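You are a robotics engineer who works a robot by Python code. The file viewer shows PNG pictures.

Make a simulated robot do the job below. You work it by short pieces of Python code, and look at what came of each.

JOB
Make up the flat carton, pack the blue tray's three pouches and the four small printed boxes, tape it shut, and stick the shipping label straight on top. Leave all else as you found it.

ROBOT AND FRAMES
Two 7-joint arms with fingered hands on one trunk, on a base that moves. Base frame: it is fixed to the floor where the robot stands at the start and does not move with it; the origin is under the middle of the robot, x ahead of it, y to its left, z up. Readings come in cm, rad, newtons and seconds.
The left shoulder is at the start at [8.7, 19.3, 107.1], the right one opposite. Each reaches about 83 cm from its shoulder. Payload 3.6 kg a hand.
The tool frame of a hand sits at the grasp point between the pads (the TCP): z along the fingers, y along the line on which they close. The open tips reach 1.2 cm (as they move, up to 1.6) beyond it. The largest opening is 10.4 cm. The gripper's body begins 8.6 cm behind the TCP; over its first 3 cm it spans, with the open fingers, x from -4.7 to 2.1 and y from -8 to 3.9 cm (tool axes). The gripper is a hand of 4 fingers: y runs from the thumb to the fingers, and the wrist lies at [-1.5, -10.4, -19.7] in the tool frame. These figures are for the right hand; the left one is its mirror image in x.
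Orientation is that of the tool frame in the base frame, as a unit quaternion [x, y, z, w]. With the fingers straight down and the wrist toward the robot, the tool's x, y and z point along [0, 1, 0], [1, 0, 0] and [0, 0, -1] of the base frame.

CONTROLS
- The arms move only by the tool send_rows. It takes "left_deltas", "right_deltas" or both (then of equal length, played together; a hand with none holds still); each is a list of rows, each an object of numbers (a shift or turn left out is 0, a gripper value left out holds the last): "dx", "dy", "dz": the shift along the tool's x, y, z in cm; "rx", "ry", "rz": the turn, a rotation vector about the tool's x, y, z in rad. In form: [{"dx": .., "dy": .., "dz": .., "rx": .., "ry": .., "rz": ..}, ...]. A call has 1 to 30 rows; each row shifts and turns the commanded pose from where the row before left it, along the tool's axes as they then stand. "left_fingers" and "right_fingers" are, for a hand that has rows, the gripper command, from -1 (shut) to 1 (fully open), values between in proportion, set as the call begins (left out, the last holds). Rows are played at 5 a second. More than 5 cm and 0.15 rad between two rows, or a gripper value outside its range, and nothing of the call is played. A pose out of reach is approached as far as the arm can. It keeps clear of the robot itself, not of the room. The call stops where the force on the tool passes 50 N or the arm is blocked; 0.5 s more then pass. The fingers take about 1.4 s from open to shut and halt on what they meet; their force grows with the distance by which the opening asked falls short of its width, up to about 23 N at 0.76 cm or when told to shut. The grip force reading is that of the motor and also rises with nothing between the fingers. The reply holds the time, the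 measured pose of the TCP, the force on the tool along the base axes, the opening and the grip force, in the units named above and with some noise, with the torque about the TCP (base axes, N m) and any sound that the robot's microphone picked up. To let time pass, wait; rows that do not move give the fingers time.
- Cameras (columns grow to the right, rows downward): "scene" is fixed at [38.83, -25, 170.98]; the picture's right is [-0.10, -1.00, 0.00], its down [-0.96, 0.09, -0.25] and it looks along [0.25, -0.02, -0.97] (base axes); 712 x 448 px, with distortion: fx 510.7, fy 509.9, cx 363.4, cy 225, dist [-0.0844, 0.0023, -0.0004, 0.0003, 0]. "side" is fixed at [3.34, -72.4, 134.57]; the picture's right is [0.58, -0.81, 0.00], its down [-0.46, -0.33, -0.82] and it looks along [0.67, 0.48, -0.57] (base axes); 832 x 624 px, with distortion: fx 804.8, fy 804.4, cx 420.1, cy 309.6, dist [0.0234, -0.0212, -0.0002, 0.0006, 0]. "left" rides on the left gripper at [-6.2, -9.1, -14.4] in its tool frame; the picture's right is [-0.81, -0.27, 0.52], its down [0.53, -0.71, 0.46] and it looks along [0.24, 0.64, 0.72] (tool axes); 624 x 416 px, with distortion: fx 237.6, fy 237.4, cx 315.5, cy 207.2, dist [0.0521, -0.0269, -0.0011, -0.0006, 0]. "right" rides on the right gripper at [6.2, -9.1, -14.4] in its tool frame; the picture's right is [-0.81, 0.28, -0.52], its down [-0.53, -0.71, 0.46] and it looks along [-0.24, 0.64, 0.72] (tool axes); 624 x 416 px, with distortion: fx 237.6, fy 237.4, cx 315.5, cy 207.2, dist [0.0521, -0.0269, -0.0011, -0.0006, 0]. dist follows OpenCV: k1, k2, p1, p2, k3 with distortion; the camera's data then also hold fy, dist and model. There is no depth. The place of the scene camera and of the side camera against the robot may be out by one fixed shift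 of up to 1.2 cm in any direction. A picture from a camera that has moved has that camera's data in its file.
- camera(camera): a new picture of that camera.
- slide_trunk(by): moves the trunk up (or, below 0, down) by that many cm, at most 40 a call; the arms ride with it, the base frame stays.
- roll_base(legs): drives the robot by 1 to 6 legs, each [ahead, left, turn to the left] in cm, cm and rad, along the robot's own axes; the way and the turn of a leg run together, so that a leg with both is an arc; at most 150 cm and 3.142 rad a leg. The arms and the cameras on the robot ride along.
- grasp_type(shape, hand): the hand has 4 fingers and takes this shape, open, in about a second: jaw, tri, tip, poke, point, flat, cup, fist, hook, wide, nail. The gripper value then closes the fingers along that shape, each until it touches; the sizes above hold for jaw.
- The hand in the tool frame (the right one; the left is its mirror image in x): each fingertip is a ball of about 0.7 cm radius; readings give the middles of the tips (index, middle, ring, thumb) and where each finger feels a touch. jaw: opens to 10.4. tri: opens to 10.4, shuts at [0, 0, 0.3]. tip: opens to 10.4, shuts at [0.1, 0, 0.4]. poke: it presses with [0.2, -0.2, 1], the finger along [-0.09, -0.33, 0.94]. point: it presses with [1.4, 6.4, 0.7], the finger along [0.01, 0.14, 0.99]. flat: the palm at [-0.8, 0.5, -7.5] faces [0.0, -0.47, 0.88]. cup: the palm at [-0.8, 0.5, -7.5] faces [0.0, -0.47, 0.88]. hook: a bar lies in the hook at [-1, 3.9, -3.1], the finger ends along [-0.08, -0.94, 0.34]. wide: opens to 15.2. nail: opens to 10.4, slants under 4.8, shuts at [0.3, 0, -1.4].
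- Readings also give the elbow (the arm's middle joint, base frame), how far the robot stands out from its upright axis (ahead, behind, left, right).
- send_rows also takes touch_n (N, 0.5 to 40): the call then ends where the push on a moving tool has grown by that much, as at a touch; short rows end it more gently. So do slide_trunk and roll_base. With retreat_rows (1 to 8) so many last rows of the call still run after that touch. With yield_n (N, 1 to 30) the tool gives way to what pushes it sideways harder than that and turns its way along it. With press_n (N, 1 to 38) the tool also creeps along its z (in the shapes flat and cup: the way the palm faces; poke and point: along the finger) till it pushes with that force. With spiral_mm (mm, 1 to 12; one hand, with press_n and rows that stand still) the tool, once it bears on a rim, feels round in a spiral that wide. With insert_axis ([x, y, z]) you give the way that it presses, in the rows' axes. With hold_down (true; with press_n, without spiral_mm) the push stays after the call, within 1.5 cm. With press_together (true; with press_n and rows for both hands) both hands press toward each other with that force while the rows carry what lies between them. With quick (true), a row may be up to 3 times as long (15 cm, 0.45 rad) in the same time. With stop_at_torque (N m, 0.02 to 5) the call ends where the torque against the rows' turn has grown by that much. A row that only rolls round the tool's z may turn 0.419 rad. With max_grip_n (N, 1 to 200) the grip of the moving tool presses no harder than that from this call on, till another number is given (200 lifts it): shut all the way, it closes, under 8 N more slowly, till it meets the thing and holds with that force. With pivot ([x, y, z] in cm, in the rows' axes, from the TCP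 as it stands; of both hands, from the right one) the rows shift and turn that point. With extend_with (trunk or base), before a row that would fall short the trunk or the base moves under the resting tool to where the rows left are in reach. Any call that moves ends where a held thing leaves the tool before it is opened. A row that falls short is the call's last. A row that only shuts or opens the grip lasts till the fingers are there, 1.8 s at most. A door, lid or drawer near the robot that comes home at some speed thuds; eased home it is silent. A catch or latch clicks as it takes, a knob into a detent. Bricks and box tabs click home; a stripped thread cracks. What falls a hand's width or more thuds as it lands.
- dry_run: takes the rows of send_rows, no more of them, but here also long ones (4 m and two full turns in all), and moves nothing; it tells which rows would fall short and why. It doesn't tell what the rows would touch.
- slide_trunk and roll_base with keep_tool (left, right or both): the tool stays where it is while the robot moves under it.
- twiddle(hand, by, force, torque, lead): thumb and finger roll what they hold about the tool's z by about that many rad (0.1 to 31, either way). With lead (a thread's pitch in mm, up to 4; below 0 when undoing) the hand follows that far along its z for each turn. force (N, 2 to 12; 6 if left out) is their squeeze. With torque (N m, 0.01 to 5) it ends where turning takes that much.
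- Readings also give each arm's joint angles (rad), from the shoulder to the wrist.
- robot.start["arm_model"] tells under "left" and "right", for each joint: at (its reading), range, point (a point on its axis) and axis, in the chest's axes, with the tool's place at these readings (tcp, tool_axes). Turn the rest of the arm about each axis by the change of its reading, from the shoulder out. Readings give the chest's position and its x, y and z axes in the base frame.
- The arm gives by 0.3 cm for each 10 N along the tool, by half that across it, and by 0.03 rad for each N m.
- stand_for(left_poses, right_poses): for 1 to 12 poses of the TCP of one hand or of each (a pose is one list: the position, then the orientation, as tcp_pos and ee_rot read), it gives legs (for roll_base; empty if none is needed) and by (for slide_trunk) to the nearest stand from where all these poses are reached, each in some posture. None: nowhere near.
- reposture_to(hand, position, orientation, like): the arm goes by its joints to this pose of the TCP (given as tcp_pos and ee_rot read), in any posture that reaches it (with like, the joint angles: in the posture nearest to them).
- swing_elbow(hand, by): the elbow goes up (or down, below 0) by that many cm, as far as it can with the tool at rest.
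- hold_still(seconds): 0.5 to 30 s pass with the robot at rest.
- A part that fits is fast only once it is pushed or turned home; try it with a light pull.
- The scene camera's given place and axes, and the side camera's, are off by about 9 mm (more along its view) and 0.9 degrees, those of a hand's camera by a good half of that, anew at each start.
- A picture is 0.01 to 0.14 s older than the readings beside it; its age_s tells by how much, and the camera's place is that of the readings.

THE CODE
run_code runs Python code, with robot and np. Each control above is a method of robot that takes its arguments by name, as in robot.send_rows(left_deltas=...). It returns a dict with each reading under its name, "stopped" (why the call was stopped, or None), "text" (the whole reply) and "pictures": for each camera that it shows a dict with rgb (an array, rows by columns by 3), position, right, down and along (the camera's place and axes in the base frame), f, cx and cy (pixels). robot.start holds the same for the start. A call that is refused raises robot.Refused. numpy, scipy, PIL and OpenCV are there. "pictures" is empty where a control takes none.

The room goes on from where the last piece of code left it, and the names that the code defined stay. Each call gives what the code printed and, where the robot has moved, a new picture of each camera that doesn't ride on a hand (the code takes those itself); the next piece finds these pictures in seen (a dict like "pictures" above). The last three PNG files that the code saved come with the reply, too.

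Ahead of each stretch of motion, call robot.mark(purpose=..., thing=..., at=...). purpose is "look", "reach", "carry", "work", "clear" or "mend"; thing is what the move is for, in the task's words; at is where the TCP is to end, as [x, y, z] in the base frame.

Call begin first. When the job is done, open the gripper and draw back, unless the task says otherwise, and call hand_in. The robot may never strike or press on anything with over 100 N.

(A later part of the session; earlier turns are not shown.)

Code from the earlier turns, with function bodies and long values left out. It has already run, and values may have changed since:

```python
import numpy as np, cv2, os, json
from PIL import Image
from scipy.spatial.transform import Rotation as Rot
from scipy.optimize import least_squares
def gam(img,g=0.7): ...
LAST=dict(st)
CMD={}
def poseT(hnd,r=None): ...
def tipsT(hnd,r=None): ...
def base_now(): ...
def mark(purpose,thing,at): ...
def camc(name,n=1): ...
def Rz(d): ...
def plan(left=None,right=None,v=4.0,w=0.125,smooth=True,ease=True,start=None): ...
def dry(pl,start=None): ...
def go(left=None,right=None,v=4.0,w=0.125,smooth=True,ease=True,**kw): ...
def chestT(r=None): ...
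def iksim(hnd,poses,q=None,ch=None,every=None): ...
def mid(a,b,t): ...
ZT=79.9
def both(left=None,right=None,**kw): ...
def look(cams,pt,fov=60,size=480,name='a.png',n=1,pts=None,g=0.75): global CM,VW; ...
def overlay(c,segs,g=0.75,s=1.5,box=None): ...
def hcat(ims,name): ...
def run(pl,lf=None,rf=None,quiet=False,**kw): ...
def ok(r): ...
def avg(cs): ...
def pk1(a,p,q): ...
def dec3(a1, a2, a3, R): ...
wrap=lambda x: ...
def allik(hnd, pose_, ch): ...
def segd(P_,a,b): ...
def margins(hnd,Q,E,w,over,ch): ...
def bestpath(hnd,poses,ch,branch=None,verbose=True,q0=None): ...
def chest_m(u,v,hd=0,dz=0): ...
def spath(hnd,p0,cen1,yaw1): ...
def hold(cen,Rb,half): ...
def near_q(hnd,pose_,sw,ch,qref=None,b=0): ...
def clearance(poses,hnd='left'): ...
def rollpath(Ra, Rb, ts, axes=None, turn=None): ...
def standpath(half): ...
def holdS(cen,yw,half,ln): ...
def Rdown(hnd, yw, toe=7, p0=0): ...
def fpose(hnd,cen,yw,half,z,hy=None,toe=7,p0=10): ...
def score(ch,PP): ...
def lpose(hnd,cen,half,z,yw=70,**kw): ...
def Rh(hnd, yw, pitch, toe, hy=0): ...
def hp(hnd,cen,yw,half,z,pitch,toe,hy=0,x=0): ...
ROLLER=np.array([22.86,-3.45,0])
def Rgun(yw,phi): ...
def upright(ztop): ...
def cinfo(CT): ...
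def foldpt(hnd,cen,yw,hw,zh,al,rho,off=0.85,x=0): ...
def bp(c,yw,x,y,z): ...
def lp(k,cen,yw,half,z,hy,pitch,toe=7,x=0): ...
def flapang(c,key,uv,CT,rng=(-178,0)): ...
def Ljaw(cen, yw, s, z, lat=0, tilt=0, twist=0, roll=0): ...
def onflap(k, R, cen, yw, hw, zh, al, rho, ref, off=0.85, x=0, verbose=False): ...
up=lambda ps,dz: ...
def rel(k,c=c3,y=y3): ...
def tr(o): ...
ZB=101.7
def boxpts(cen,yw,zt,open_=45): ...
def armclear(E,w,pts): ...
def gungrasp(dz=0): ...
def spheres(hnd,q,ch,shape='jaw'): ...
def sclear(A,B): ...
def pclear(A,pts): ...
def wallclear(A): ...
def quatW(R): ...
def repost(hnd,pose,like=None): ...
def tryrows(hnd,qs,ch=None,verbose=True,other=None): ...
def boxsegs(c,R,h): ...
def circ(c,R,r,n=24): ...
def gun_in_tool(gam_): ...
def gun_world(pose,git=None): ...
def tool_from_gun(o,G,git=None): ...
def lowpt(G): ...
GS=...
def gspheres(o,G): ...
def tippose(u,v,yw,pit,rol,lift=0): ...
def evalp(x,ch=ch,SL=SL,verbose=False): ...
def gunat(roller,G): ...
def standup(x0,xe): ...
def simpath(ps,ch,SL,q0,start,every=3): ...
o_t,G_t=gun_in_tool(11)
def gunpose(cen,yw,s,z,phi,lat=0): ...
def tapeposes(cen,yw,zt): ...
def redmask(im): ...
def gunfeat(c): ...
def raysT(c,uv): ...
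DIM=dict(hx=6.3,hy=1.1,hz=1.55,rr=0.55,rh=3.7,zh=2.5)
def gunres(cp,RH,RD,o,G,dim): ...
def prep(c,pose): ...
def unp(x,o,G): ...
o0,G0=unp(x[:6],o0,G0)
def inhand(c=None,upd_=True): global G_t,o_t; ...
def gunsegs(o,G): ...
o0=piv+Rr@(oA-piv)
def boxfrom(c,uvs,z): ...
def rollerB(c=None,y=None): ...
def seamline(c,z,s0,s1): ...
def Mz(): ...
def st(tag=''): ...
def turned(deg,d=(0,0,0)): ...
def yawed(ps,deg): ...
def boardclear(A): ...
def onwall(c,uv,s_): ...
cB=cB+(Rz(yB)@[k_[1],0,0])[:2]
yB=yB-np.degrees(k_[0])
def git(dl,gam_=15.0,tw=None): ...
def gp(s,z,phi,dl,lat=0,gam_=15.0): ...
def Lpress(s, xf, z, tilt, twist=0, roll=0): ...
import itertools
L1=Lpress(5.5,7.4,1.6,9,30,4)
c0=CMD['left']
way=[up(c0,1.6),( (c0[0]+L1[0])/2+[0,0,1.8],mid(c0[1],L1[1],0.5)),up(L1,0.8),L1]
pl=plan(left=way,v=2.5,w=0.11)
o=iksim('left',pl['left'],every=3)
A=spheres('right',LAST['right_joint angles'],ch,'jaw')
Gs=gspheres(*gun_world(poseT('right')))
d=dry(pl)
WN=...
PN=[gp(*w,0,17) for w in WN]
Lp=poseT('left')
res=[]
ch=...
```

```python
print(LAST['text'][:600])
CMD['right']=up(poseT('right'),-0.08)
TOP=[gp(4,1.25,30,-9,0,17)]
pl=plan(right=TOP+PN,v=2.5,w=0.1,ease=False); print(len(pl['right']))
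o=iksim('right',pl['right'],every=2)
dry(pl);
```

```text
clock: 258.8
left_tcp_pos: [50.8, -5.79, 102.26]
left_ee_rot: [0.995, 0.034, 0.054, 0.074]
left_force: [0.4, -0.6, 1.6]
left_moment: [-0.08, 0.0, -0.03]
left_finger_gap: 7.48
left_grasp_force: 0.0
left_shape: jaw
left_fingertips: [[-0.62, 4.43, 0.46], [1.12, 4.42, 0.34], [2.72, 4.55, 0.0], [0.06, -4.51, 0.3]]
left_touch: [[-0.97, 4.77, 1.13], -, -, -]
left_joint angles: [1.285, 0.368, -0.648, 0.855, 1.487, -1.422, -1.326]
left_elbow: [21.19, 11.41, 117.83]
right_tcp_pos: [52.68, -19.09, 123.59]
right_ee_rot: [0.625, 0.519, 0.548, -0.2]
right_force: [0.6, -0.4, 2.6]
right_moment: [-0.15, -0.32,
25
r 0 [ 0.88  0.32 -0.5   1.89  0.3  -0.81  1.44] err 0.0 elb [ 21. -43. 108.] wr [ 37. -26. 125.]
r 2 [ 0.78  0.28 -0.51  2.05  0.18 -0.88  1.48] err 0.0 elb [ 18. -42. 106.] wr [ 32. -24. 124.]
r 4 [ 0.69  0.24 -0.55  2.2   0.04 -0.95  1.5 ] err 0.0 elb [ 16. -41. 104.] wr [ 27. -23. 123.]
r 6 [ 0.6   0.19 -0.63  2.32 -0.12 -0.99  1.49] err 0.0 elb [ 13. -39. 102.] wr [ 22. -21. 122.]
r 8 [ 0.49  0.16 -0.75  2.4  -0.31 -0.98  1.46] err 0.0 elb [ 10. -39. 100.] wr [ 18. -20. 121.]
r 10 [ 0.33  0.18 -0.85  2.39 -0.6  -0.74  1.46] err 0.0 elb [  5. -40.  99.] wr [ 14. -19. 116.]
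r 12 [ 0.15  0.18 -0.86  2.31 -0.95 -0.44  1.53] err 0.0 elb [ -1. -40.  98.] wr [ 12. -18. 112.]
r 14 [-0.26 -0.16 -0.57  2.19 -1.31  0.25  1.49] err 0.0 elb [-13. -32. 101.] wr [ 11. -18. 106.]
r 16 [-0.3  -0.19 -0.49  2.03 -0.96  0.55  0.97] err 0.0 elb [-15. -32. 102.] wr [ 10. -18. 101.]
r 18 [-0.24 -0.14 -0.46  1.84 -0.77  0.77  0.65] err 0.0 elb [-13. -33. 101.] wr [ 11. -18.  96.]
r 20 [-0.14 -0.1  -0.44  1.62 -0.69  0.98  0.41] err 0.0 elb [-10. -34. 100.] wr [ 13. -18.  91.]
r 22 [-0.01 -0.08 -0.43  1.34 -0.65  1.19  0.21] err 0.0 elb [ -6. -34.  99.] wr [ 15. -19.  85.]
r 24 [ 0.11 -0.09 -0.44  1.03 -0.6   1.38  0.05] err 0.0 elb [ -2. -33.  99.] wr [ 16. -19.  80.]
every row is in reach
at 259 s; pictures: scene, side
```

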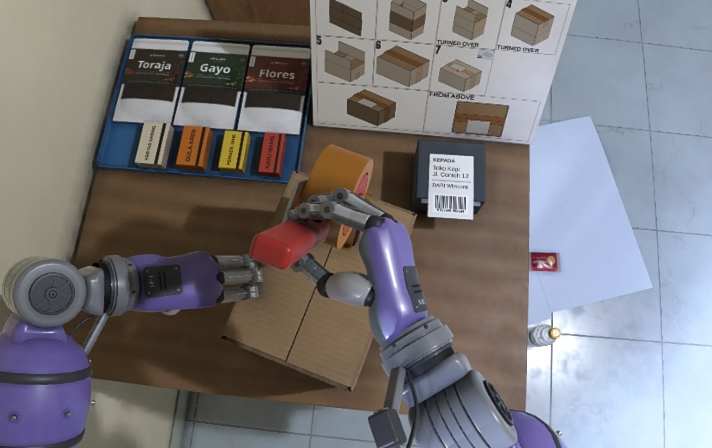

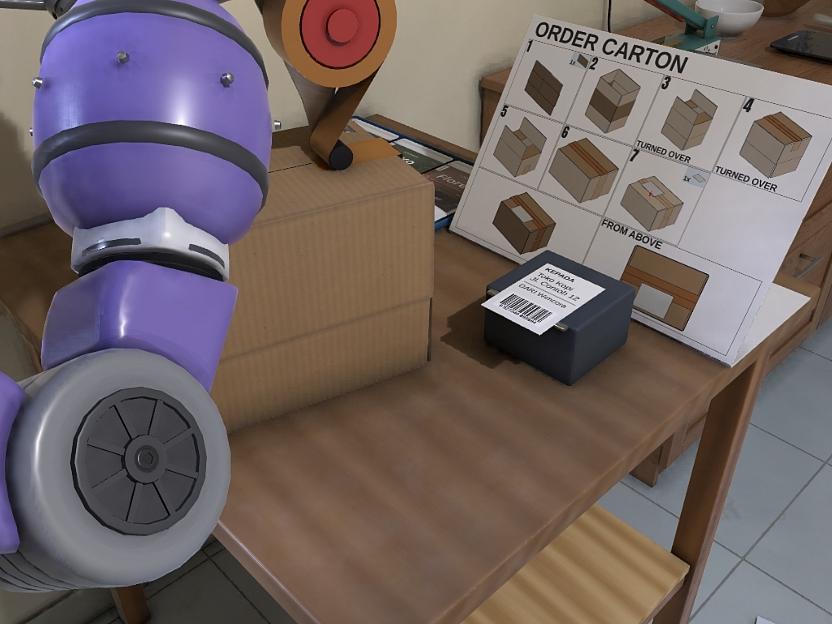

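```python
WT=[(0,1.25,29,-9),(6,1.25,37,-10.5),(11.2,1.25,50,-12)]
WC=[(11.8,1.3,70,-11),(12.2,1.3,95,-10),(12.7,1.25,116,-9),(13.4,0.8,118,-6),(13.7,0,118,-2),(13.7,-5.5,118,-1)]
PT=[gp(*w,0,17.3) for w in WT]; PC=[gp(*w,0,17.3) for w in WC]
pl=plan(right=PT+PC,v=2.5,w=0.1,ease=False); o=iksim('right',pl['right'],every=3); dry(pl)
ch=chestT(); A=spheres('left',LAST['left_joint angles'],ch)
print(min(sclear(A,gspheres(*gun_world(p_))) for p_ in pl['right']),min(sclear(A,spheres('right',x[0],ch)) for x in o))
CMD['left']=poseT('left')
pl=both(left=[up(CMD['left'],-0.8)],right=PT,v=1.5,w=0.06); print(len(pl['right']))
mark('work','tape gun: roll tape along the bottom seam',PT[-1][0])
r=run(pl,quiet=True); st(); inhand(); rollerB()
look(['side','scene','left'],bp(cB,yB,0,6,ZB),[30,30,70],640,'a.png',2)
```

```text
r 0 [ 0.88  0.32 -0.5   1.89  0.3  -0.8   1.44] err 0.0 elb [ 21. -43. 108.] wr [ 37. -26. 125.]
r 3 [ 0.73  0.27 -0.53  2.12  0.11 -0.89  1.48] err 0.0 elb [ 17. -42. 104.] wr [ 30. -23. 123.]
r 6 [ 0.57  0.22 -0.63  2.29 -0.13 -0.91  1.46] err 0.0 elb [ 13. -40. 102.] wr [ 23. -21. 121.]
r 9 [ 0.37  0.17 -0.78  2.38 -0.45 -0.8   1.42] err 0.0 elb [  6. -39.  99.] wr [ 16. -19. 118.]
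r 12 [ 0.11  0.16 -0.82  2.3  -0.9  -0.41  1.47] err 0.0 elb [ -2. -40.  98.] wr [ 12. -18. 111.]
r 15 [-0.28 -0.19 -0.5   2.1  -1.1   0.41  1.21] err 0.0 elb [-14. -32. 102.] wr [ 11. -18. 103.]
r 18 [-0.22 -0.14 -0.44  1.83 -0.77  0.75  0.67] err 0.0 elb [-12. -33. 101.] wr [ 12. -18.  95.]
r 21 [-0.05 -0.09 -0.41  1.46 -0.65  1.08  0.33] err 0.0 elb [ -7. -34.  99.] wr [ 15. -19.  88.]
r 24 [ 0.09 -0.07 -0.43  1.2  -0.67  1.31  0.07] err 0.0 elb [ -3. -34.  98.] wr [ 17. -20.  83.]
r 26 [ 0.22 -0.1  -0.44  0.84 -0.62  1.5  -0.08] err 0.0 elb [  1. -32.  99.] wr [ 17. -20.  78.]
every row is in reach
1.831519233310261 9.49233273814647
19
  off left [-0.03 -0.26  0.73] 0.016
 t 263.1 FR(x,s,z) [-0.45 -0.44  1.3 ] M about gz 49 FL [-0.4  2.5 12. ] touch [[0.6, 0.7, 0.43], [-1.24, 1.04, 0.49], [-2.96, 1.32, -0.06], [0.02, -1.53, 0.3]] ['heard: rip, rip, rip']
in hand: shift [-0.39  0.02 -0.05] turn xyz [ -5.6  17.9 -12.2] rms 0.049 n 63 16 roller in tool [-20.16   1.23   6.3 ]
roller x,s,z [ 0.09 11.09  1.63] phi 50.8 axis yaw -0.9 tilt -1.6
at 263 s; pictures: scene, side, a.png
```

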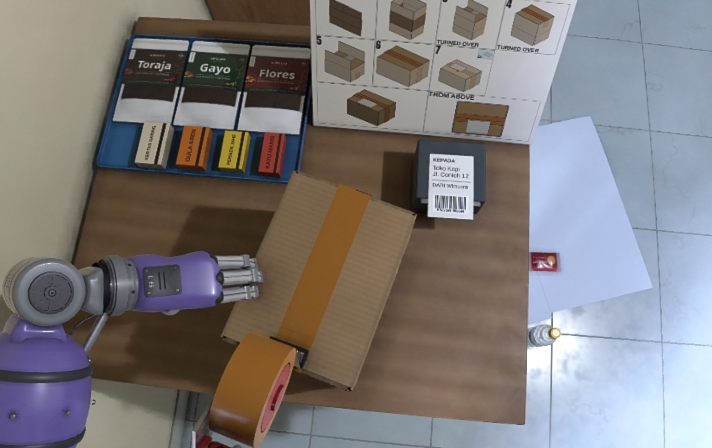

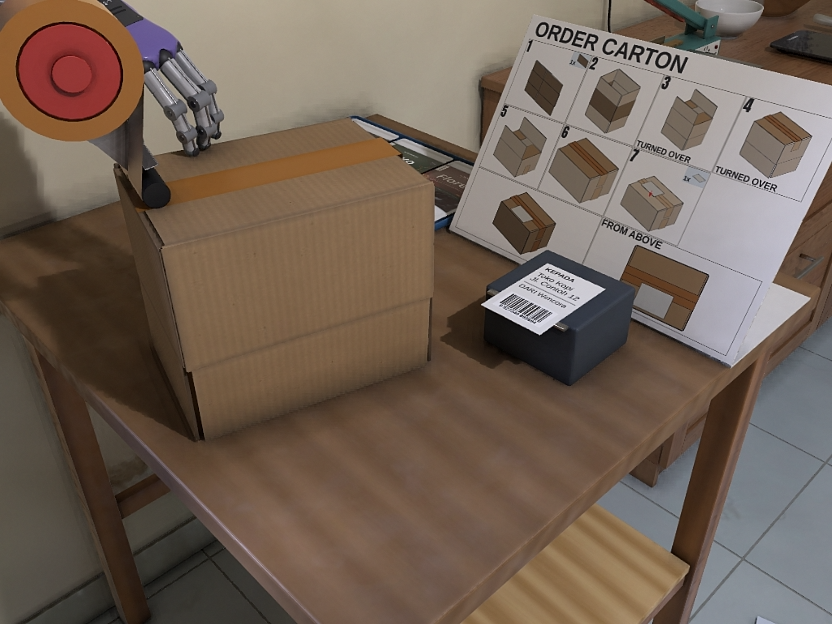

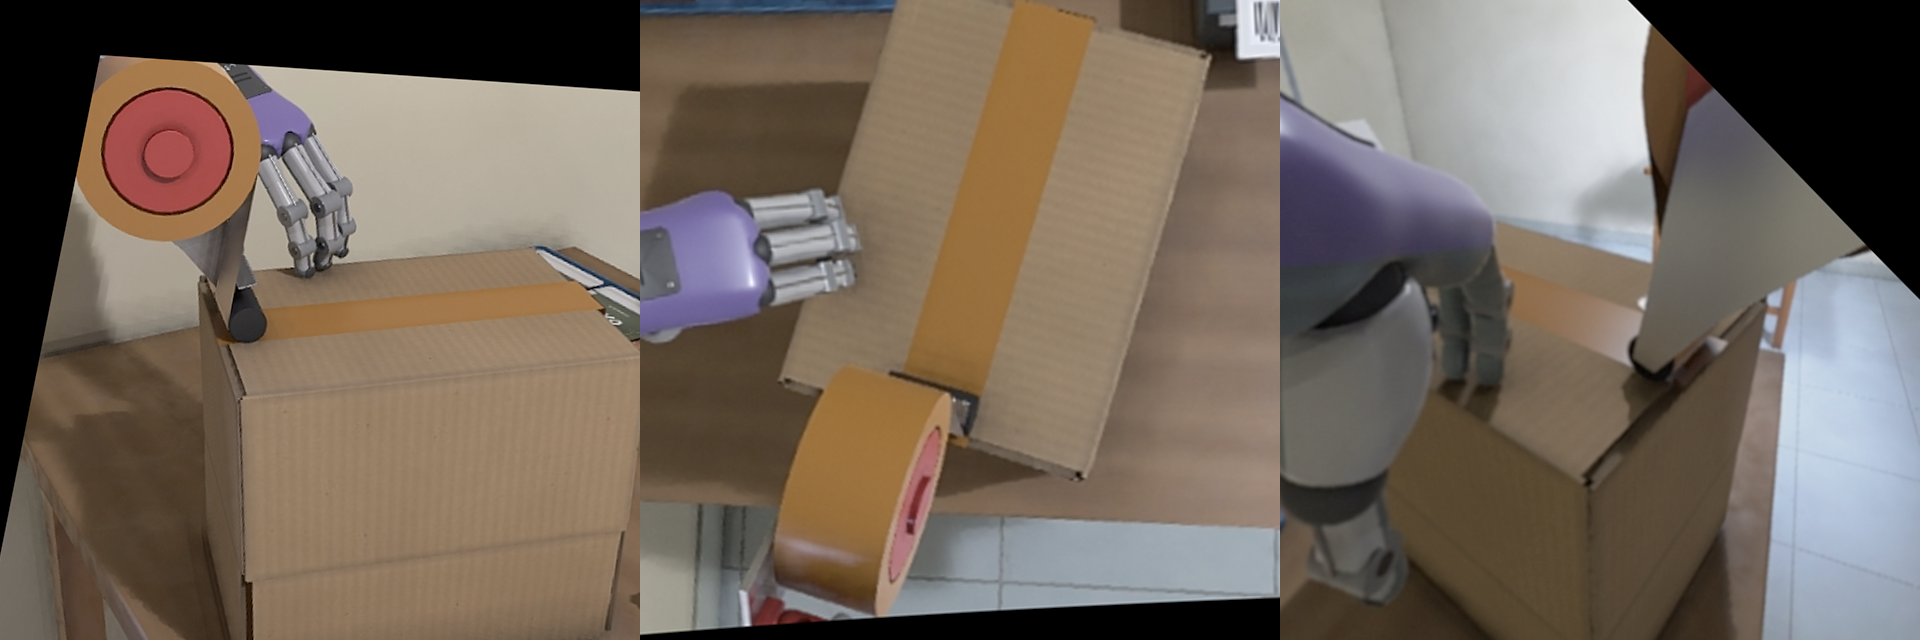

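```python
cs=camc('side',4); csn=camc('scene',4); cl=camc('left',4)
o_,G_=gun_world(poseT('right'))
pts=[o_+G_@[22.86,-3.45,2.5],o_+G_@[22.86,-3.45,-2.5]]+[bp(cB,yB,x,12.55,ZB+z) for x in(-9.2,-2.5,2.5,9.2) for z in(0,-6)]
look([cs,csn,cl],bp(cB,yB,-2,12,ZB-1),[14,20,50],640,'a.png',pts=pts)
```

```text
at 263 s; pictures: a.png
```

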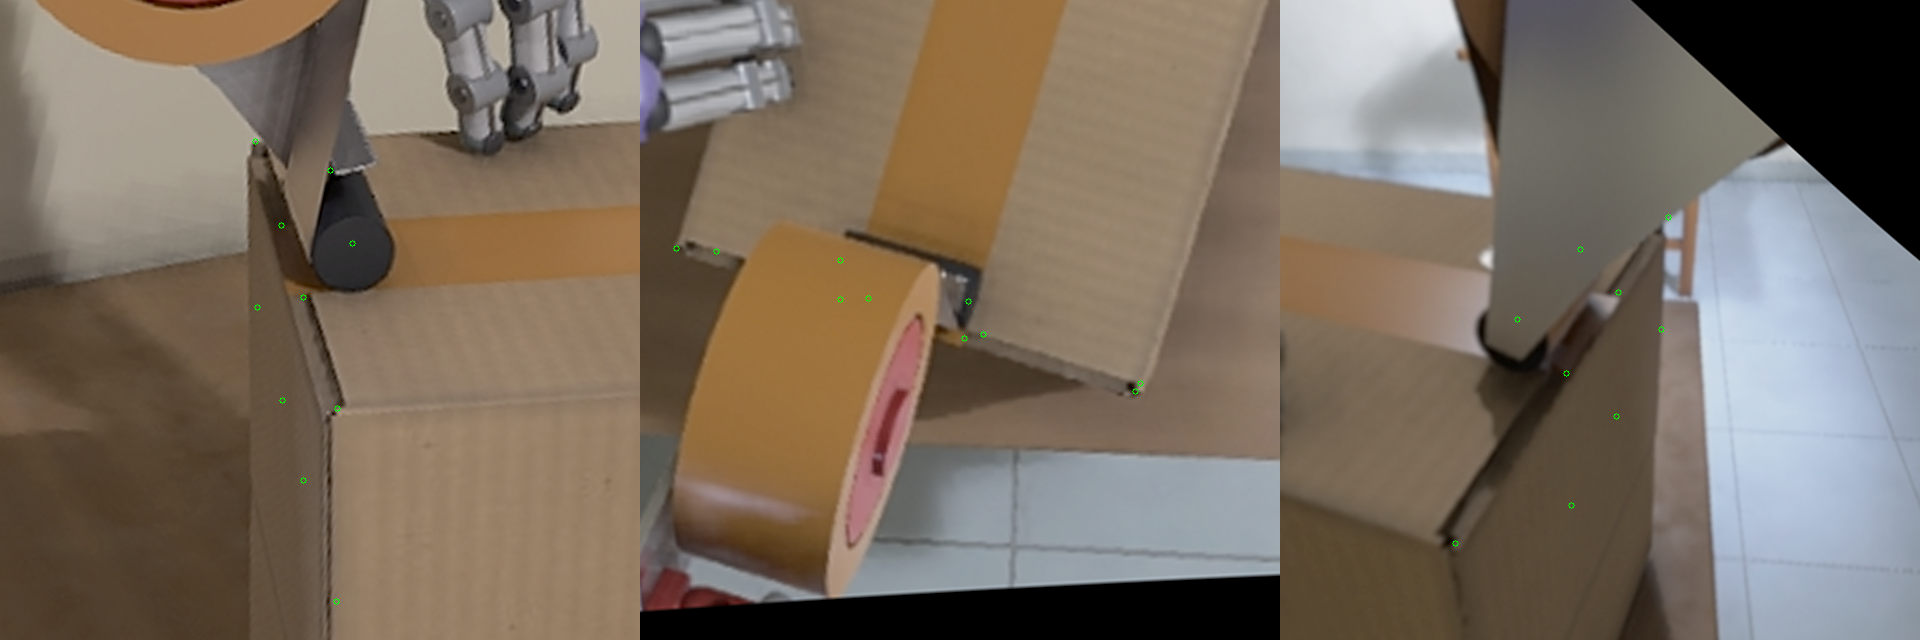

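```python
WC=[(11.7,1.25,70,-12),(12.1,1.25,92,-11.5),(12.6,1.15,114,-10)]
PC=[gp(*w,0,17.9) for w in WC]
pl=plan(right=PC,v=2.0,w=0.075); print(len(pl['right'])); d=dry(pl)
assert 'every row is in reach' in d['text']
mark('work','tape gun: take the tape round the near edge',PC[-1][0])
r=run(pl); st(); inhand(); rollerB()
look(['side','scene','left'],bp(cB,yB,0,13,ZB),[24,30,70],640,'a.png',2)
```

```text
17
every row is in reach
  off right [-0.56  0.08  0.31] 0.009
t 267.8 
R p [22.65 -0.94 97.86] y [-0.21  0.1   0.97] z [0.58 0.81 0.05] F [-1.6  0.1 -2. ] M [-0.12 -0.27  0.03] gap 1.23 22.8 elb [ 13. -43. 103.] q [ 0.68  0.35 -1.67  1.44 -2.27 -1.22  2.43] touch [[0.65, 0.68, 0.36], [-1.09, 0.98, 0.35], [-2.9, 1.21, -0.21], [0.23, -1.5, 0.32]]
 t 267.8 FR(x,s,z) [-0.43  1.57 -2.  ] M about gz 29 FL [ 0.9  1.6 12.6] touch [[0.65, 0.68, 0.36], [-1.09, 0.98, 0.35], [-2.9, 1.21, -0.21], [0.23, -1.5, 0.32]] []
in hand: shift [-0.58  0.01  0.58] turn xyz [-3.3 16.5 -9.1] rms 0.200 n 72 19 roller in tool [-20.54  -0.01   6.42]
roller x,s,z [-0.22 12.56  1.12] phi 112.7 axis yaw -1.3 tilt -0.7
at 268 s; pictures: scene, side, a.png
```

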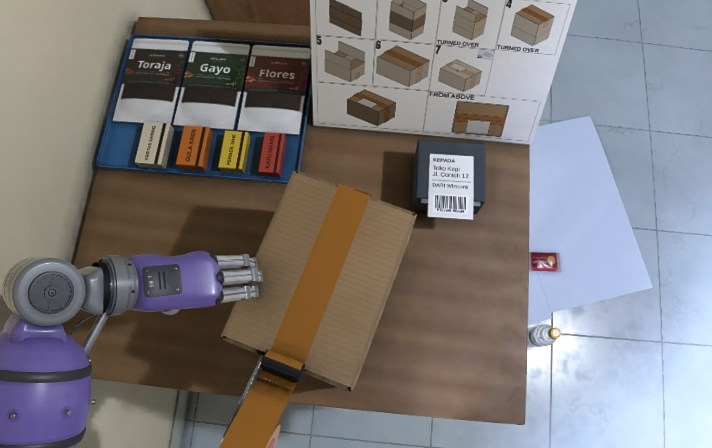

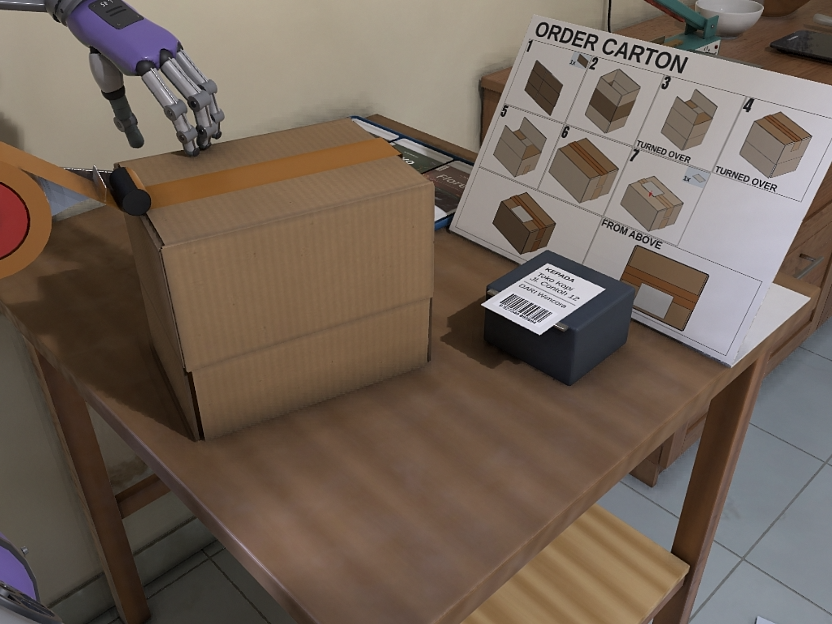

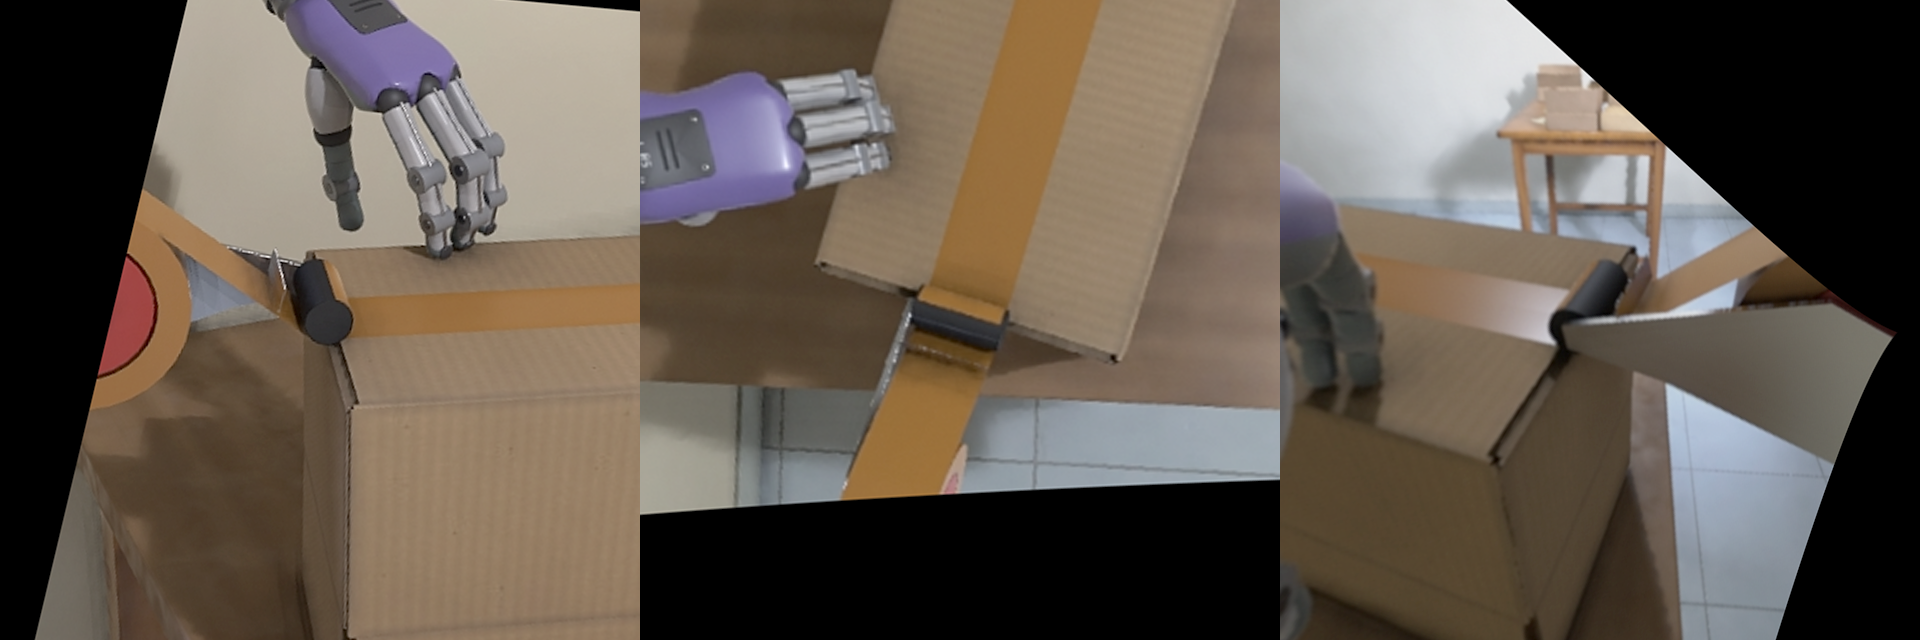

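```python
WD=[(13.4,0.6,117,-6),(13.8,-0.4,118,-3),(13.8,-1.6,118,-2)]
PD=[gp(*w,0,17.5) for w in WD]
for p_ in PD: print(((p_[0]-CMD['right'][0])@Rz(yB)).round(2))
pl=plan(right=PD,v=0.8,w=0.04); print(len(pl['right'])); d=dry(pl)
assert 'every row is in reach' in d['text']
mark('work','tape gun: roll the tail down the near wall',PD[-1][0])
r=run(pl); st(); inhand(upd_=False)
look(['side','scene','left'],bp(cB,yB,0,13,ZB-2),[24,30,70],640,'a.png',2,pts=[bp(cB,yB,-2.5,14.05,ZB+z) for z in (0,-2,-4,-6)])
```

```text
[-0.    0.5  -1.63]
[-0.    0.79 -3.  ]
[-0.    0.79 -4.21]
8
every row is in reach
  off right [-0.53  0.17  0.13] 0.029
t 269.9 
R p [21.92 -0.61 93.47] y [-0.39  0.15  0.91] z [0.55 0.83 0.1 ] F [-0.1  0.1 -4.2] M [0.08 0.29 0.02] gap 1.07 22.6 elb [ 13. -40. 102.] q [ 0.69  0.26 -1.73  1.17 -2.41 -1.35  2.43] touch [[0.4, 1.45, 0.52], [-0.59, 0.14, -0.08], None, [1.53, -0.89, 0.11]]
  > heard: rip, snap
 t 269.9 FR(x,s,z) [ 0.05  0.13 -4.2 ] M about gz -30 FL [ 0.5 -1.2 12.1] touch [[0.4, 1.45, 0.52], [-0.59, 0.14, -0.08], None, [1.53, -0.89, 0.11]] ['heard: rip, snap']
in hand: shift [ 0.47 -0.01 -0.23] turn xyz [-4.6 52.3  9. ] rms 0.244 n 49 0 roller in tool [-11.64  -5.51  16.05]
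at 270 s; pictures: scene, side, a.png
```

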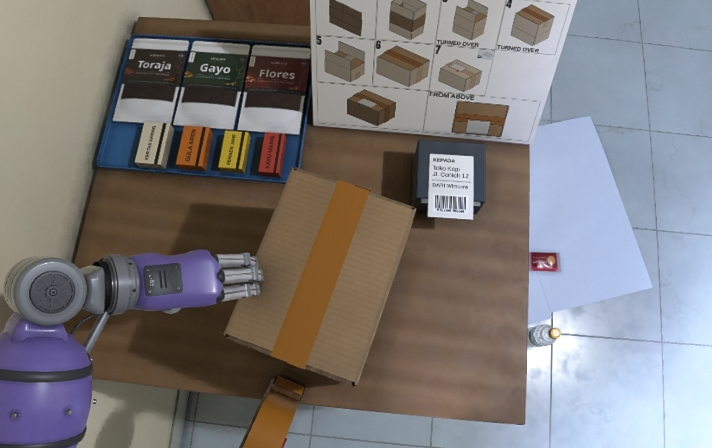

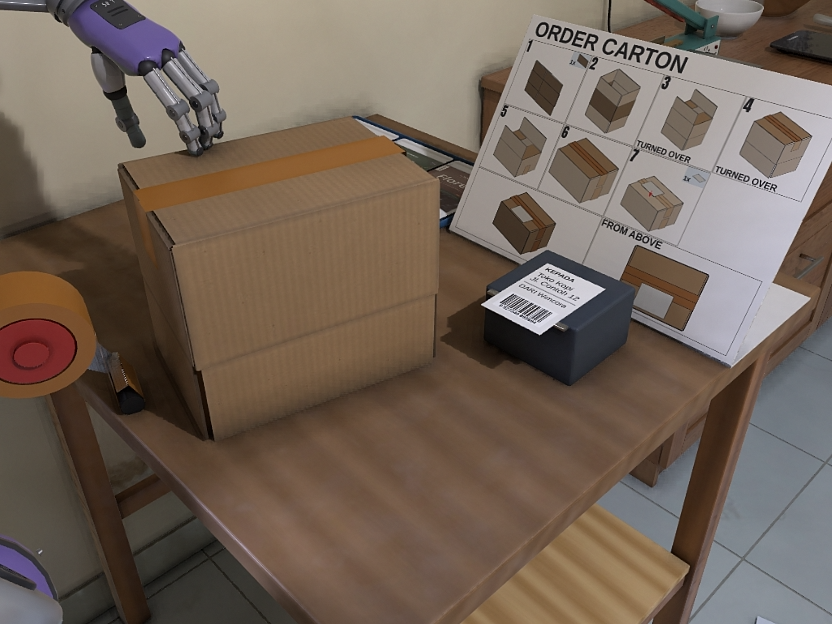

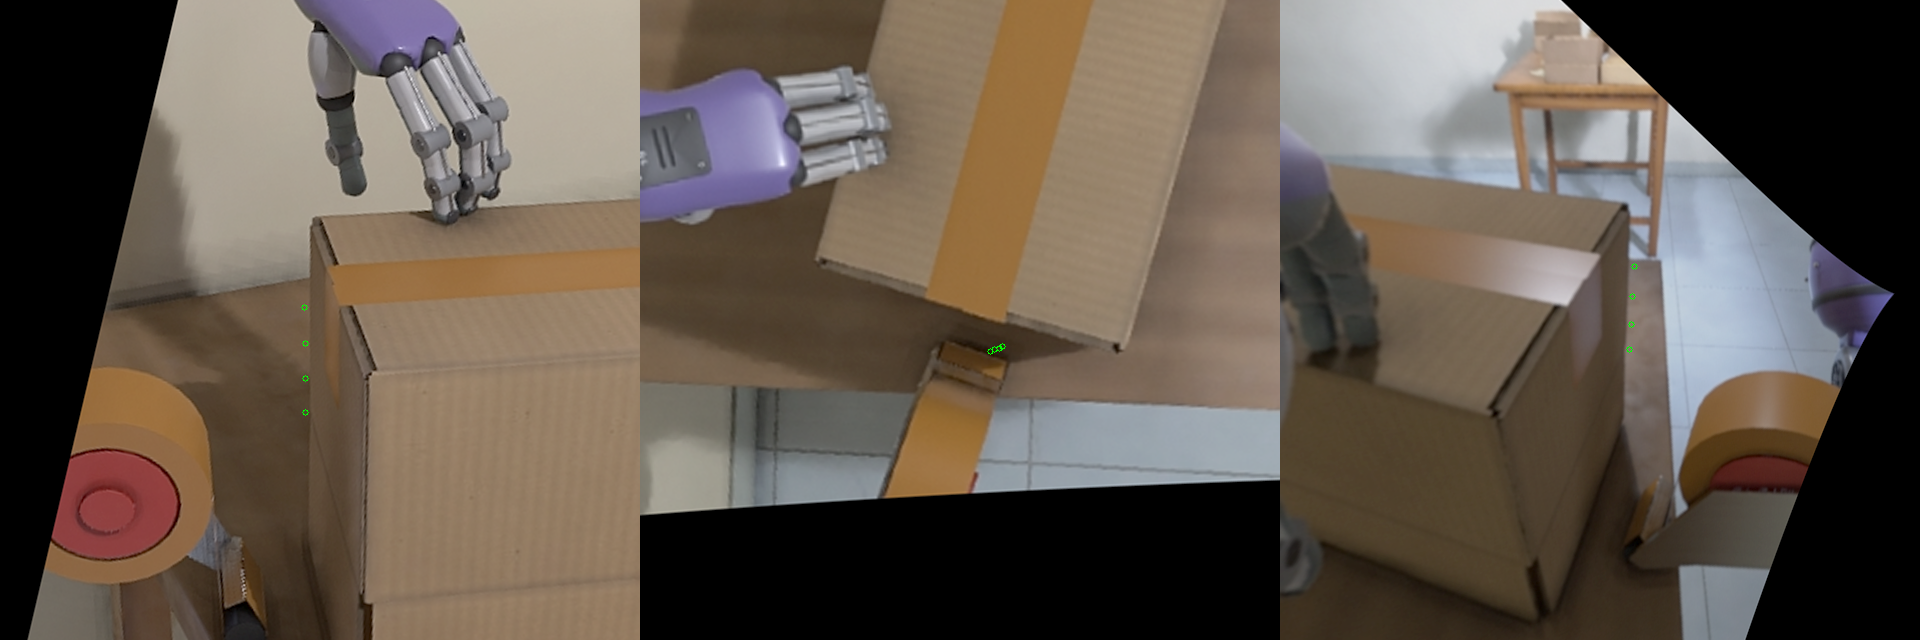

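```python
cr=camc('right',3); cs=camc('side',3); csn=camc('scene',3); cl=camc('left',3)
Image.fromarray(np.hstack([gam(cr['rgb'],0.75),gam(cl['rgb'],0.75)])).resize((1872,624),Image.BICUBIC).save('a.png')
print(LAST['right_fingertips'],LAST['right_touch'])
print(o0,G0)
```

```text
[[0.23, 1.62, 0.5], [-1.14, 0.47, 0.01], [-2.71, 1.3, -0.04], [1.73, -1.17, 0.06]] [[0.4, 1.45, 0.52], [-0.59, 0.14, -0.08], None, [1.53, -0.89, 0.11]]
[ 2.41  0.1  -0.27] [[-1.   -0.   -0.01]
 [-0.    1.   -0.  ]
 [ 0.01 -0.   -1.  ]]
at 270 s; pictures: a.png
```

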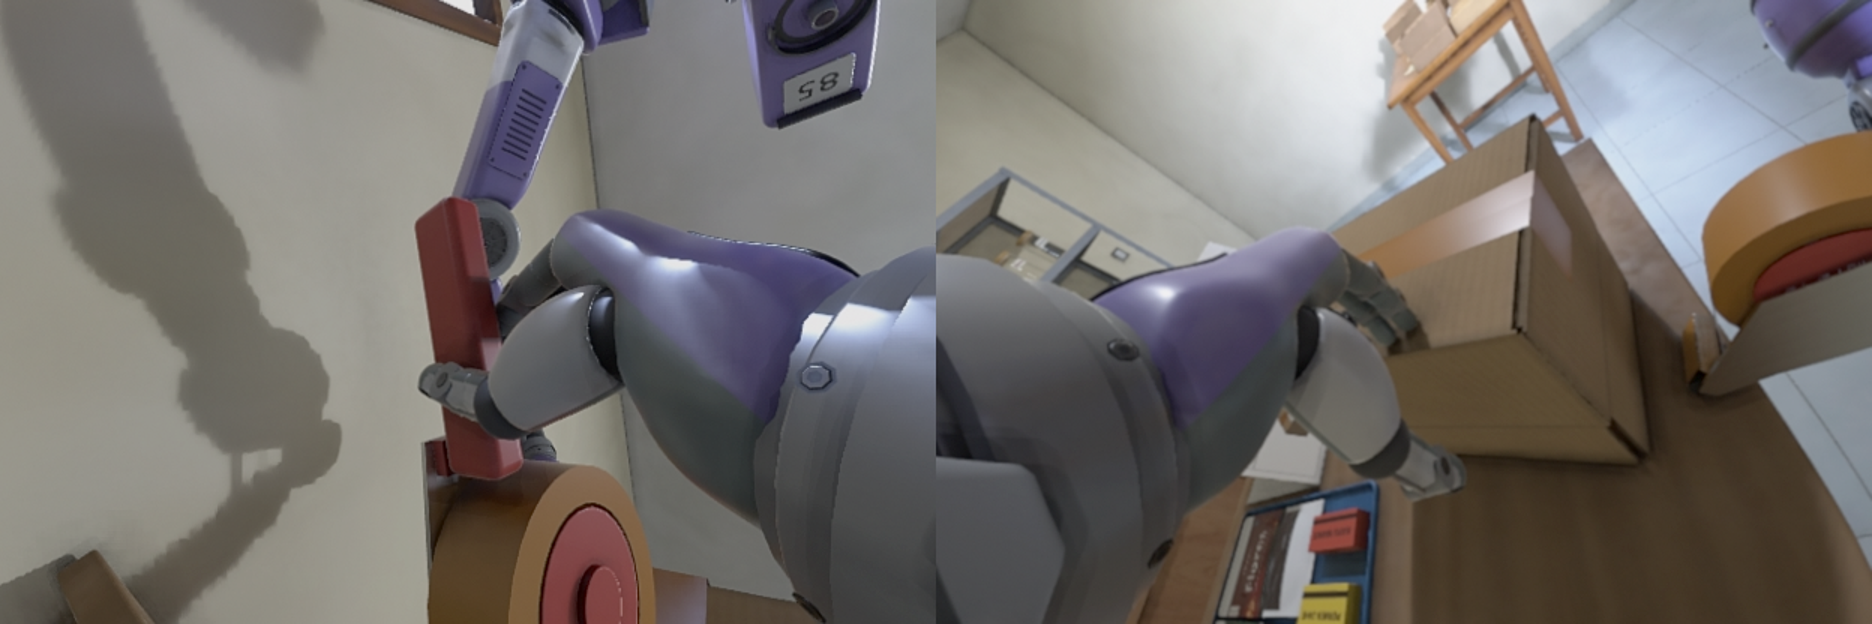

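```python
def inhand2(c=None,x0=None,upd_=True,verbose=True):
    global o_t,G_t,XG
    c=c or camc('right',2); F=prep(c,poseT('right')); best=None
    starts=[x0] if x0 is not None else [np.r_[0,0,0,np.radians([0,g_,d_])] for g_ in(0,17) for d_ in(-10,10,40)]
    for x in starts:
        s=least_squares(lambda x:np.r_[gunres(*F,*unp(x,o0,G0),DIM),x[:3]*[0.5,1,0.5],x[3]*0.7],x,loss='cauchy',f_scale=0.08)
        if best is None or s.cost<best.cost: best=s
    s=best; g=unp(s.x,o0,G0)
    if verbose: print('in hand: shift',s.x[:3].round(2),'turn xyz',np.degrees(s.x[3:]).round(1),'med %.3f'%np.median(np.abs(s.fun)),'n',len(F[1]),len(F[2]),'roller in tool',(g[0]+g[1]@ROLLER).round(2))
    if upd_: o_t,G_t=g; XG=s.x
    return g
inhand2(cr); rollerB()
sg=gunsegs(*gun_world(poseT('right')))
Image.fromarray(np.hstack([overlay(cr,sg),overlay(cl,sg)])).save('a.png')
Image.fromarray(np.hstack([overlay(cs,sg,box=(0,150,300,480)),overlay(csn,sg,box=(180,118,420,448))])).save('b.png')
```

```text
in hand: shift [ 0.5  -0.01 -0.01] turn xyz [-1.1 17.1 47.9] med 0.020 n 49 0 roller in tool [-10.14 -17.3    5.06]
roller x,s,z [  1.6   16.95 -19.42] phi 67.3 axis yaw 0.2 tilt -7.2
at 270 s; pictures: a.png, b.png
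```

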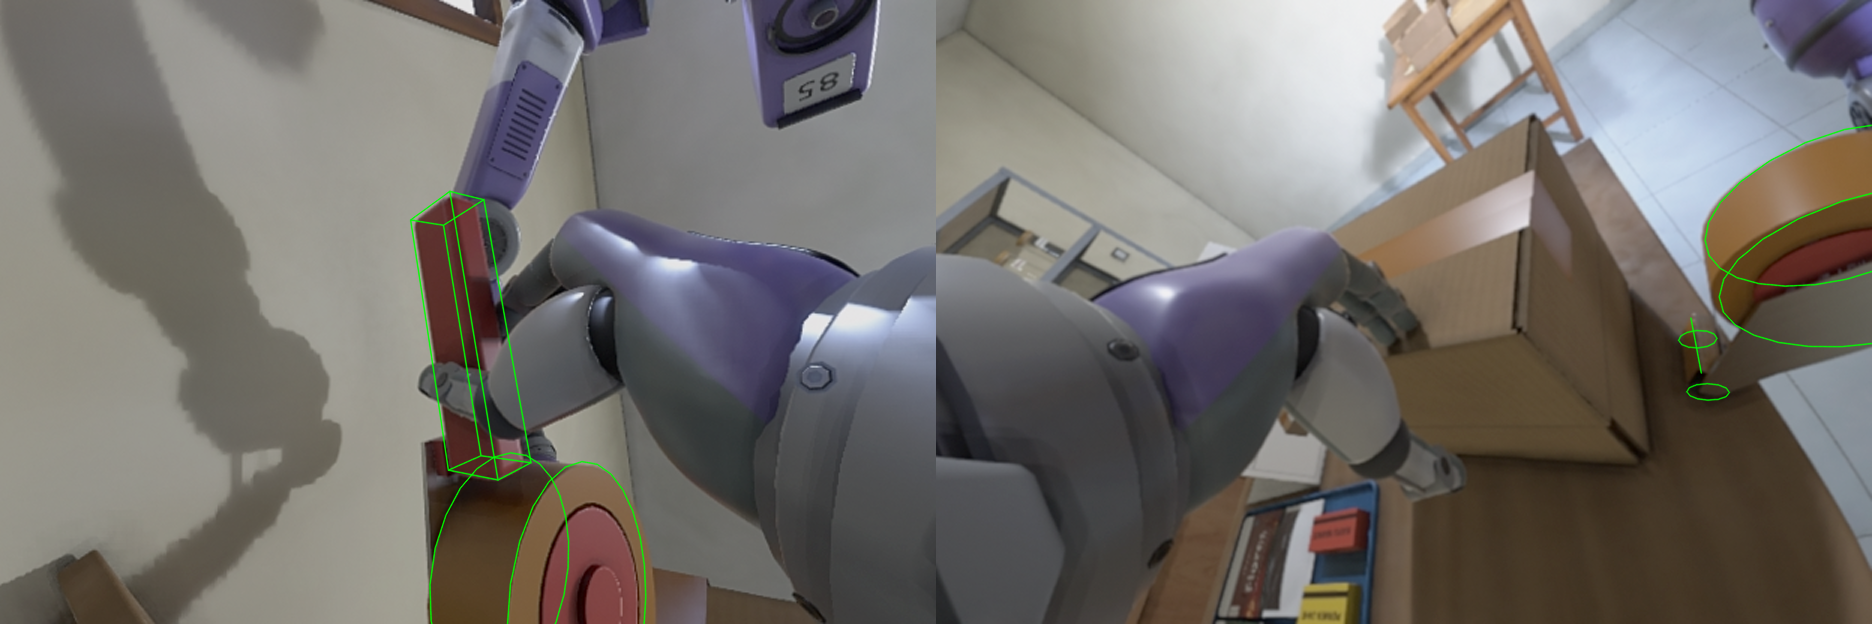

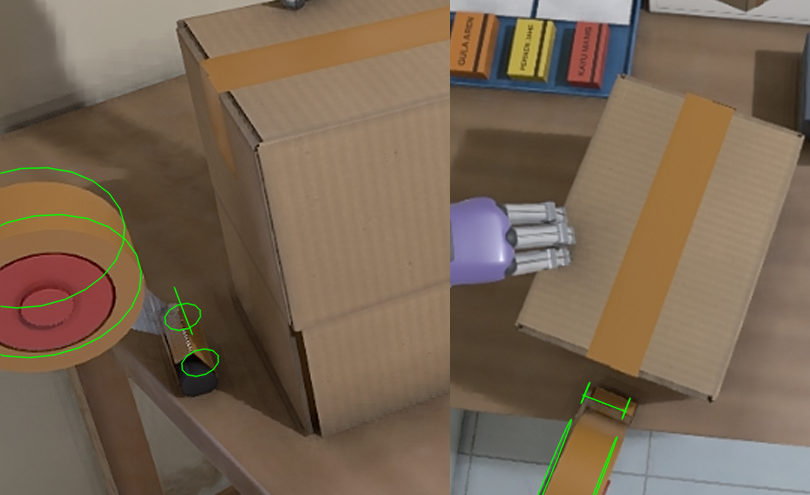

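```python
print(base_now(),chestT()[0],LAST['right_joint angles'])
def hp(pos,ph,gam_=17.5,yw=0): return np.array(pos,float),Rz(yw)@gp(0,0,ph,0,0,gam_)[1]
print(np.degrees(Rot.from_matrix(hp([0,0,0],116)[1]@CMD['right'][1].T).as_rotvec()),CMD['right'][0])
REC=[hp([21.8,-0.7,98],114),hp([22,-1.2,104.5],97),hp([23.5,-3,110],70),hp([26,-7,112],42),hp([28,-12,111],18)]
pl=plan(right=REC,v=2.5,w=0.085); print(len(pl['right'])); o=iksim('right',pl['right'],every=3); dry(pl)
def boxcloud(cen,yw,z0,z1,L=12.85,Wd=9.2,step=2.0):
    xs=np.linspace(-Wd,Wd,int(2*Wd/step)+1); ss=np.linspace(-L,L,int(2*L/step)+1); zs=np.linspace(z0,z1,int((z1-z0)/step)+2)
    P=[(x,s,z) for x in xs for s in ss for z in zs if abs(x)==Wd or abs(s)==L or z==z1]
    return np.array([cen[0],cen[1],0])+np.array(P)@Rz(yw).T
BC=boxcloud(cB,yB,ZT,ZB)
def tabclear(A):
    du=np.clip(36.0-A[:,0],0,None); dv=np.clip(-45.5-A[:,1],0,None); dz=A[:,2]-ZT
    return (np.where(dz>0,np.sqrt(du**2+dv**2+dz**2),np.hypot(du,dv)+np.where((du==0)&(dv==0),dz,0))-A[:,3]).min()
for dl in (48,30,10):
    g=unp(np.r_[0.3,0,0,np.radians([-1,13,dl])],o0,G0)
    S=[gspheres(*gun_world(p_,g)) for p_ in pl['right']]
    print(dl,'box',np.round([pclear(A,BC) for A in S[::2]],1),'table',np.round([tabclear(A) for A in S[::2]],1))
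print(GS)
```

```text
(array([ -5.97, -18.21]), np.float64(0.141588974175501)) [ -6.06 -18.31 129.94] [0.689, 0.264, -1.73, 1.168, -2.407, -1.353, 2.433]
[ 0.08 -0.06  0.08] [22.45 -0.79 93.34]
23
r 0 [ 0.7   0.29 -1.72  1.22 -2.41 -1.33  2.41] err 0.0 elb [ 14. -41. 102.] wr [ 17. -19.  84.]
r 3 [ 0.71  0.4  -1.67  1.58 -2.28 -1.15  2.35] err 0.0 elb [ 14. -45. 103.] wr [ 15. -19.  90.]
r 6 [ 0.66  0.47 -1.59  1.84 -2.07 -1.03  2.32] err 0.0 elb [ 13. -47. 103.] wr [ 12. -19.  95.]
r 9 [ 0.61  0.5  -1.51  2.03 -1.84 -0.95  2.28] err 0.0 elb [ 12. -48. 103.] wr [ 11. -19. 100.]
r 12 [ 0.55  0.53 -1.43  2.18 -1.59 -0.92  2.23] err 0.0 elb [ 11. -49. 103.] wr [ 10. -20. 104.]
r 15 [ 0.52  0.58 -1.35  2.32 -1.31 -0.94  2.2 ] err 0.0 elb [ 10. -50. 103.] wr [ 10. -22. 107.]
r 18 [ 0.51  0.65 -1.27  2.43 -1.04 -0.99  2.23] err 0.0 elb [ 10. -52. 105.] wr [ 11. -24. 110.]
r 21 [ 0.51  0.76 -1.18  2.51 -0.77 -1.01  2.33] err 0.4 elb [ 10. -55. 107.] wr [ 12. -27. 112.]
r 22 [ 0.51  0.78 -1.17  2.51 -0.74 -1.01  2.35] err 0.9 elb [ 10. -56. 107.] wr [ 12. -27. 112.]
right hand would fall short: row 22 (row 22: joint 4 at its end (1 is at the shoulder); short by 0.6 cm and 0.035 rad; no clear posture reaches the last pose from here; it does with the base -7.1 cm ahead and 7.1 to the left; it does with the tool turned by [0.14, 0.0, 0.227] rad about the base axes; with extend_with the robot looks for a place from which the rows are in reach)
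48 box [1.9 3.1 5.  6.3 6.7 7.1 7.4 7.7 8.1 8.5 8.9 9.1] table [ 1.9  5.1  6.3  7.4  8.6 10.3 12.1 14.3 16.7 17.7 17.8 17.8]
30 box [-0.5  0.4  1.4  3.   4.6  5.3  5.2  5.2  5.2  5.3  5.6  5.9] table [ 7.9 10.9 11.5 11.5 11.2 11.  10.9 11.4 12.5 14.  16.  16.4]
10 box [-0.4 -0.5 -0.5 -0.2  0.5  1.4  2.7  3.9  3.1  2.6  2.3  2.4] table [14.1 17.3 18.4 18.  17.  15.9 14.3 13.  11.9 11.2 11.4 11.9]
[[-5.    0.    0.    1.9 ]
 [-1.    0.    0.    1.9 ]
 [ 4.    0.    0.    2.  ]
 [12.4   2.65  0.    5.9 ]
 [22.9  -3.45  1.5   1.6 ]
 [22.9  -3.45 -1.5   1.6 ]
 [19.   -2.    0.    3.  ]]
at 270 s; pictures: scene, side
```

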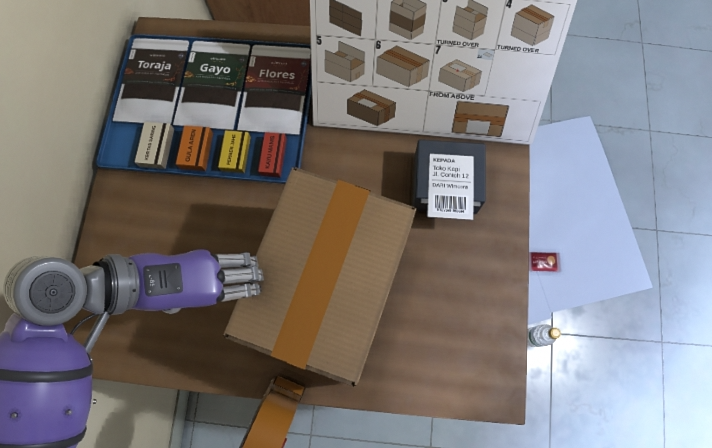

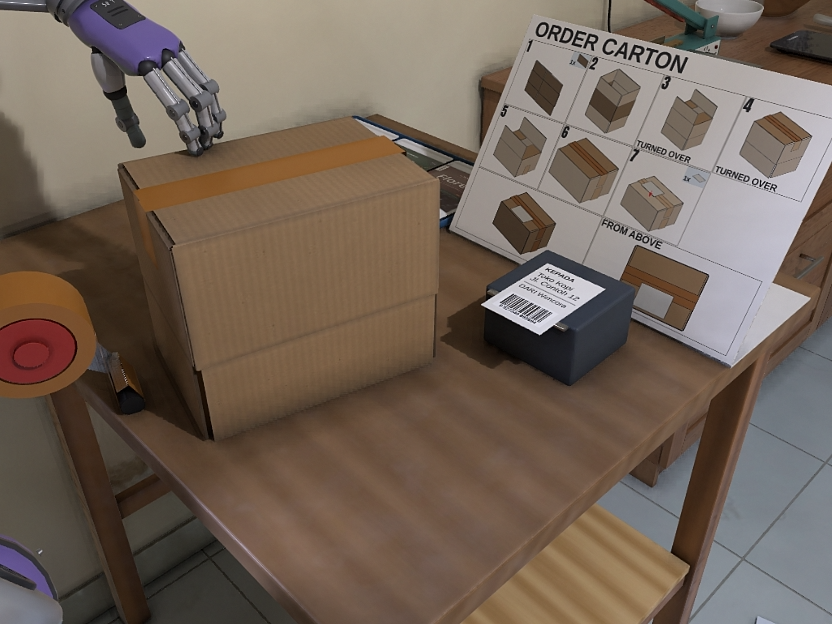

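```python
REC=[hp([21.8,-0.7,98],114),hp([22,-1.0,104],97),hp([23.5,-2,108.5],70),hp([25.5,-4,110],44),hp([28,-6.5,109],20)]
pl=plan(right=REC,v=2.5,w=0.085); d=dry(pl); assert 'every row is in reach' in d['text']
mark('mend','tape gun: let it hang straight again',REC[-1][0])
r=run(pl); st(); print(LAST['right_fingertips'])
cr=camc('right',2); inhand2(cr); rollerB()
sg=gunsegs(*gun_world(poseT('right')))
Image.fromarray(np.hstack([overlay(cr,sg),overlay(camc('left',2),sg)])).save('a.png')
```

```text
every row is in reach
t 275.0 
R p [ 27.58  -6.56 109.08] y [ 0.91 -0.26  0.33] z [ 0.36  0.89 -0.29] F [ 1.2  0.7 -3.2] M [0.06 0.17 0.  ] gap 1.26 23.3 elb [ 10. -50. 103.] q [ 0.5   0.56 -1.23  2.38 -0.82 -1.02  2.27] touch [[0.69, 0.79, 0.35], [-1.26, 0.73, 0.19], [-2.67, 0.68, -0.17], [-0.45, -1.52, 0.37]]
 t 275.0 FR(x,s,z) [ 1.02 -0.95 -3.2 ] M about gz -18 FL [ 0.7 -2.6 13.2] touch [[0.69, 0.79, 0.35], [-1.26, 0.73, 0.19], [-2.67, 0.68, -0.17], [-0.45, -1.52, 0.37]] []
[[0.73, 1.21, 0.42], [-1.26, 1.06, 0.19], [-2.83, 1.11, -0.02], [-0.48, -2.02, 0.24]]
in hand: shift [-0.7  -0.05  0.23] turn xyz [ 4.3 15.2  5.3] med 0.030 n 53 41 roller in tool [-20.2   -5.48   5.15]
roller x,s,z [ -5.08  25.33 -14.05] phi 13.6 axis yaw 3.6 tilt 3.4
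at 275 s; pictures: scene, side, a.png
```

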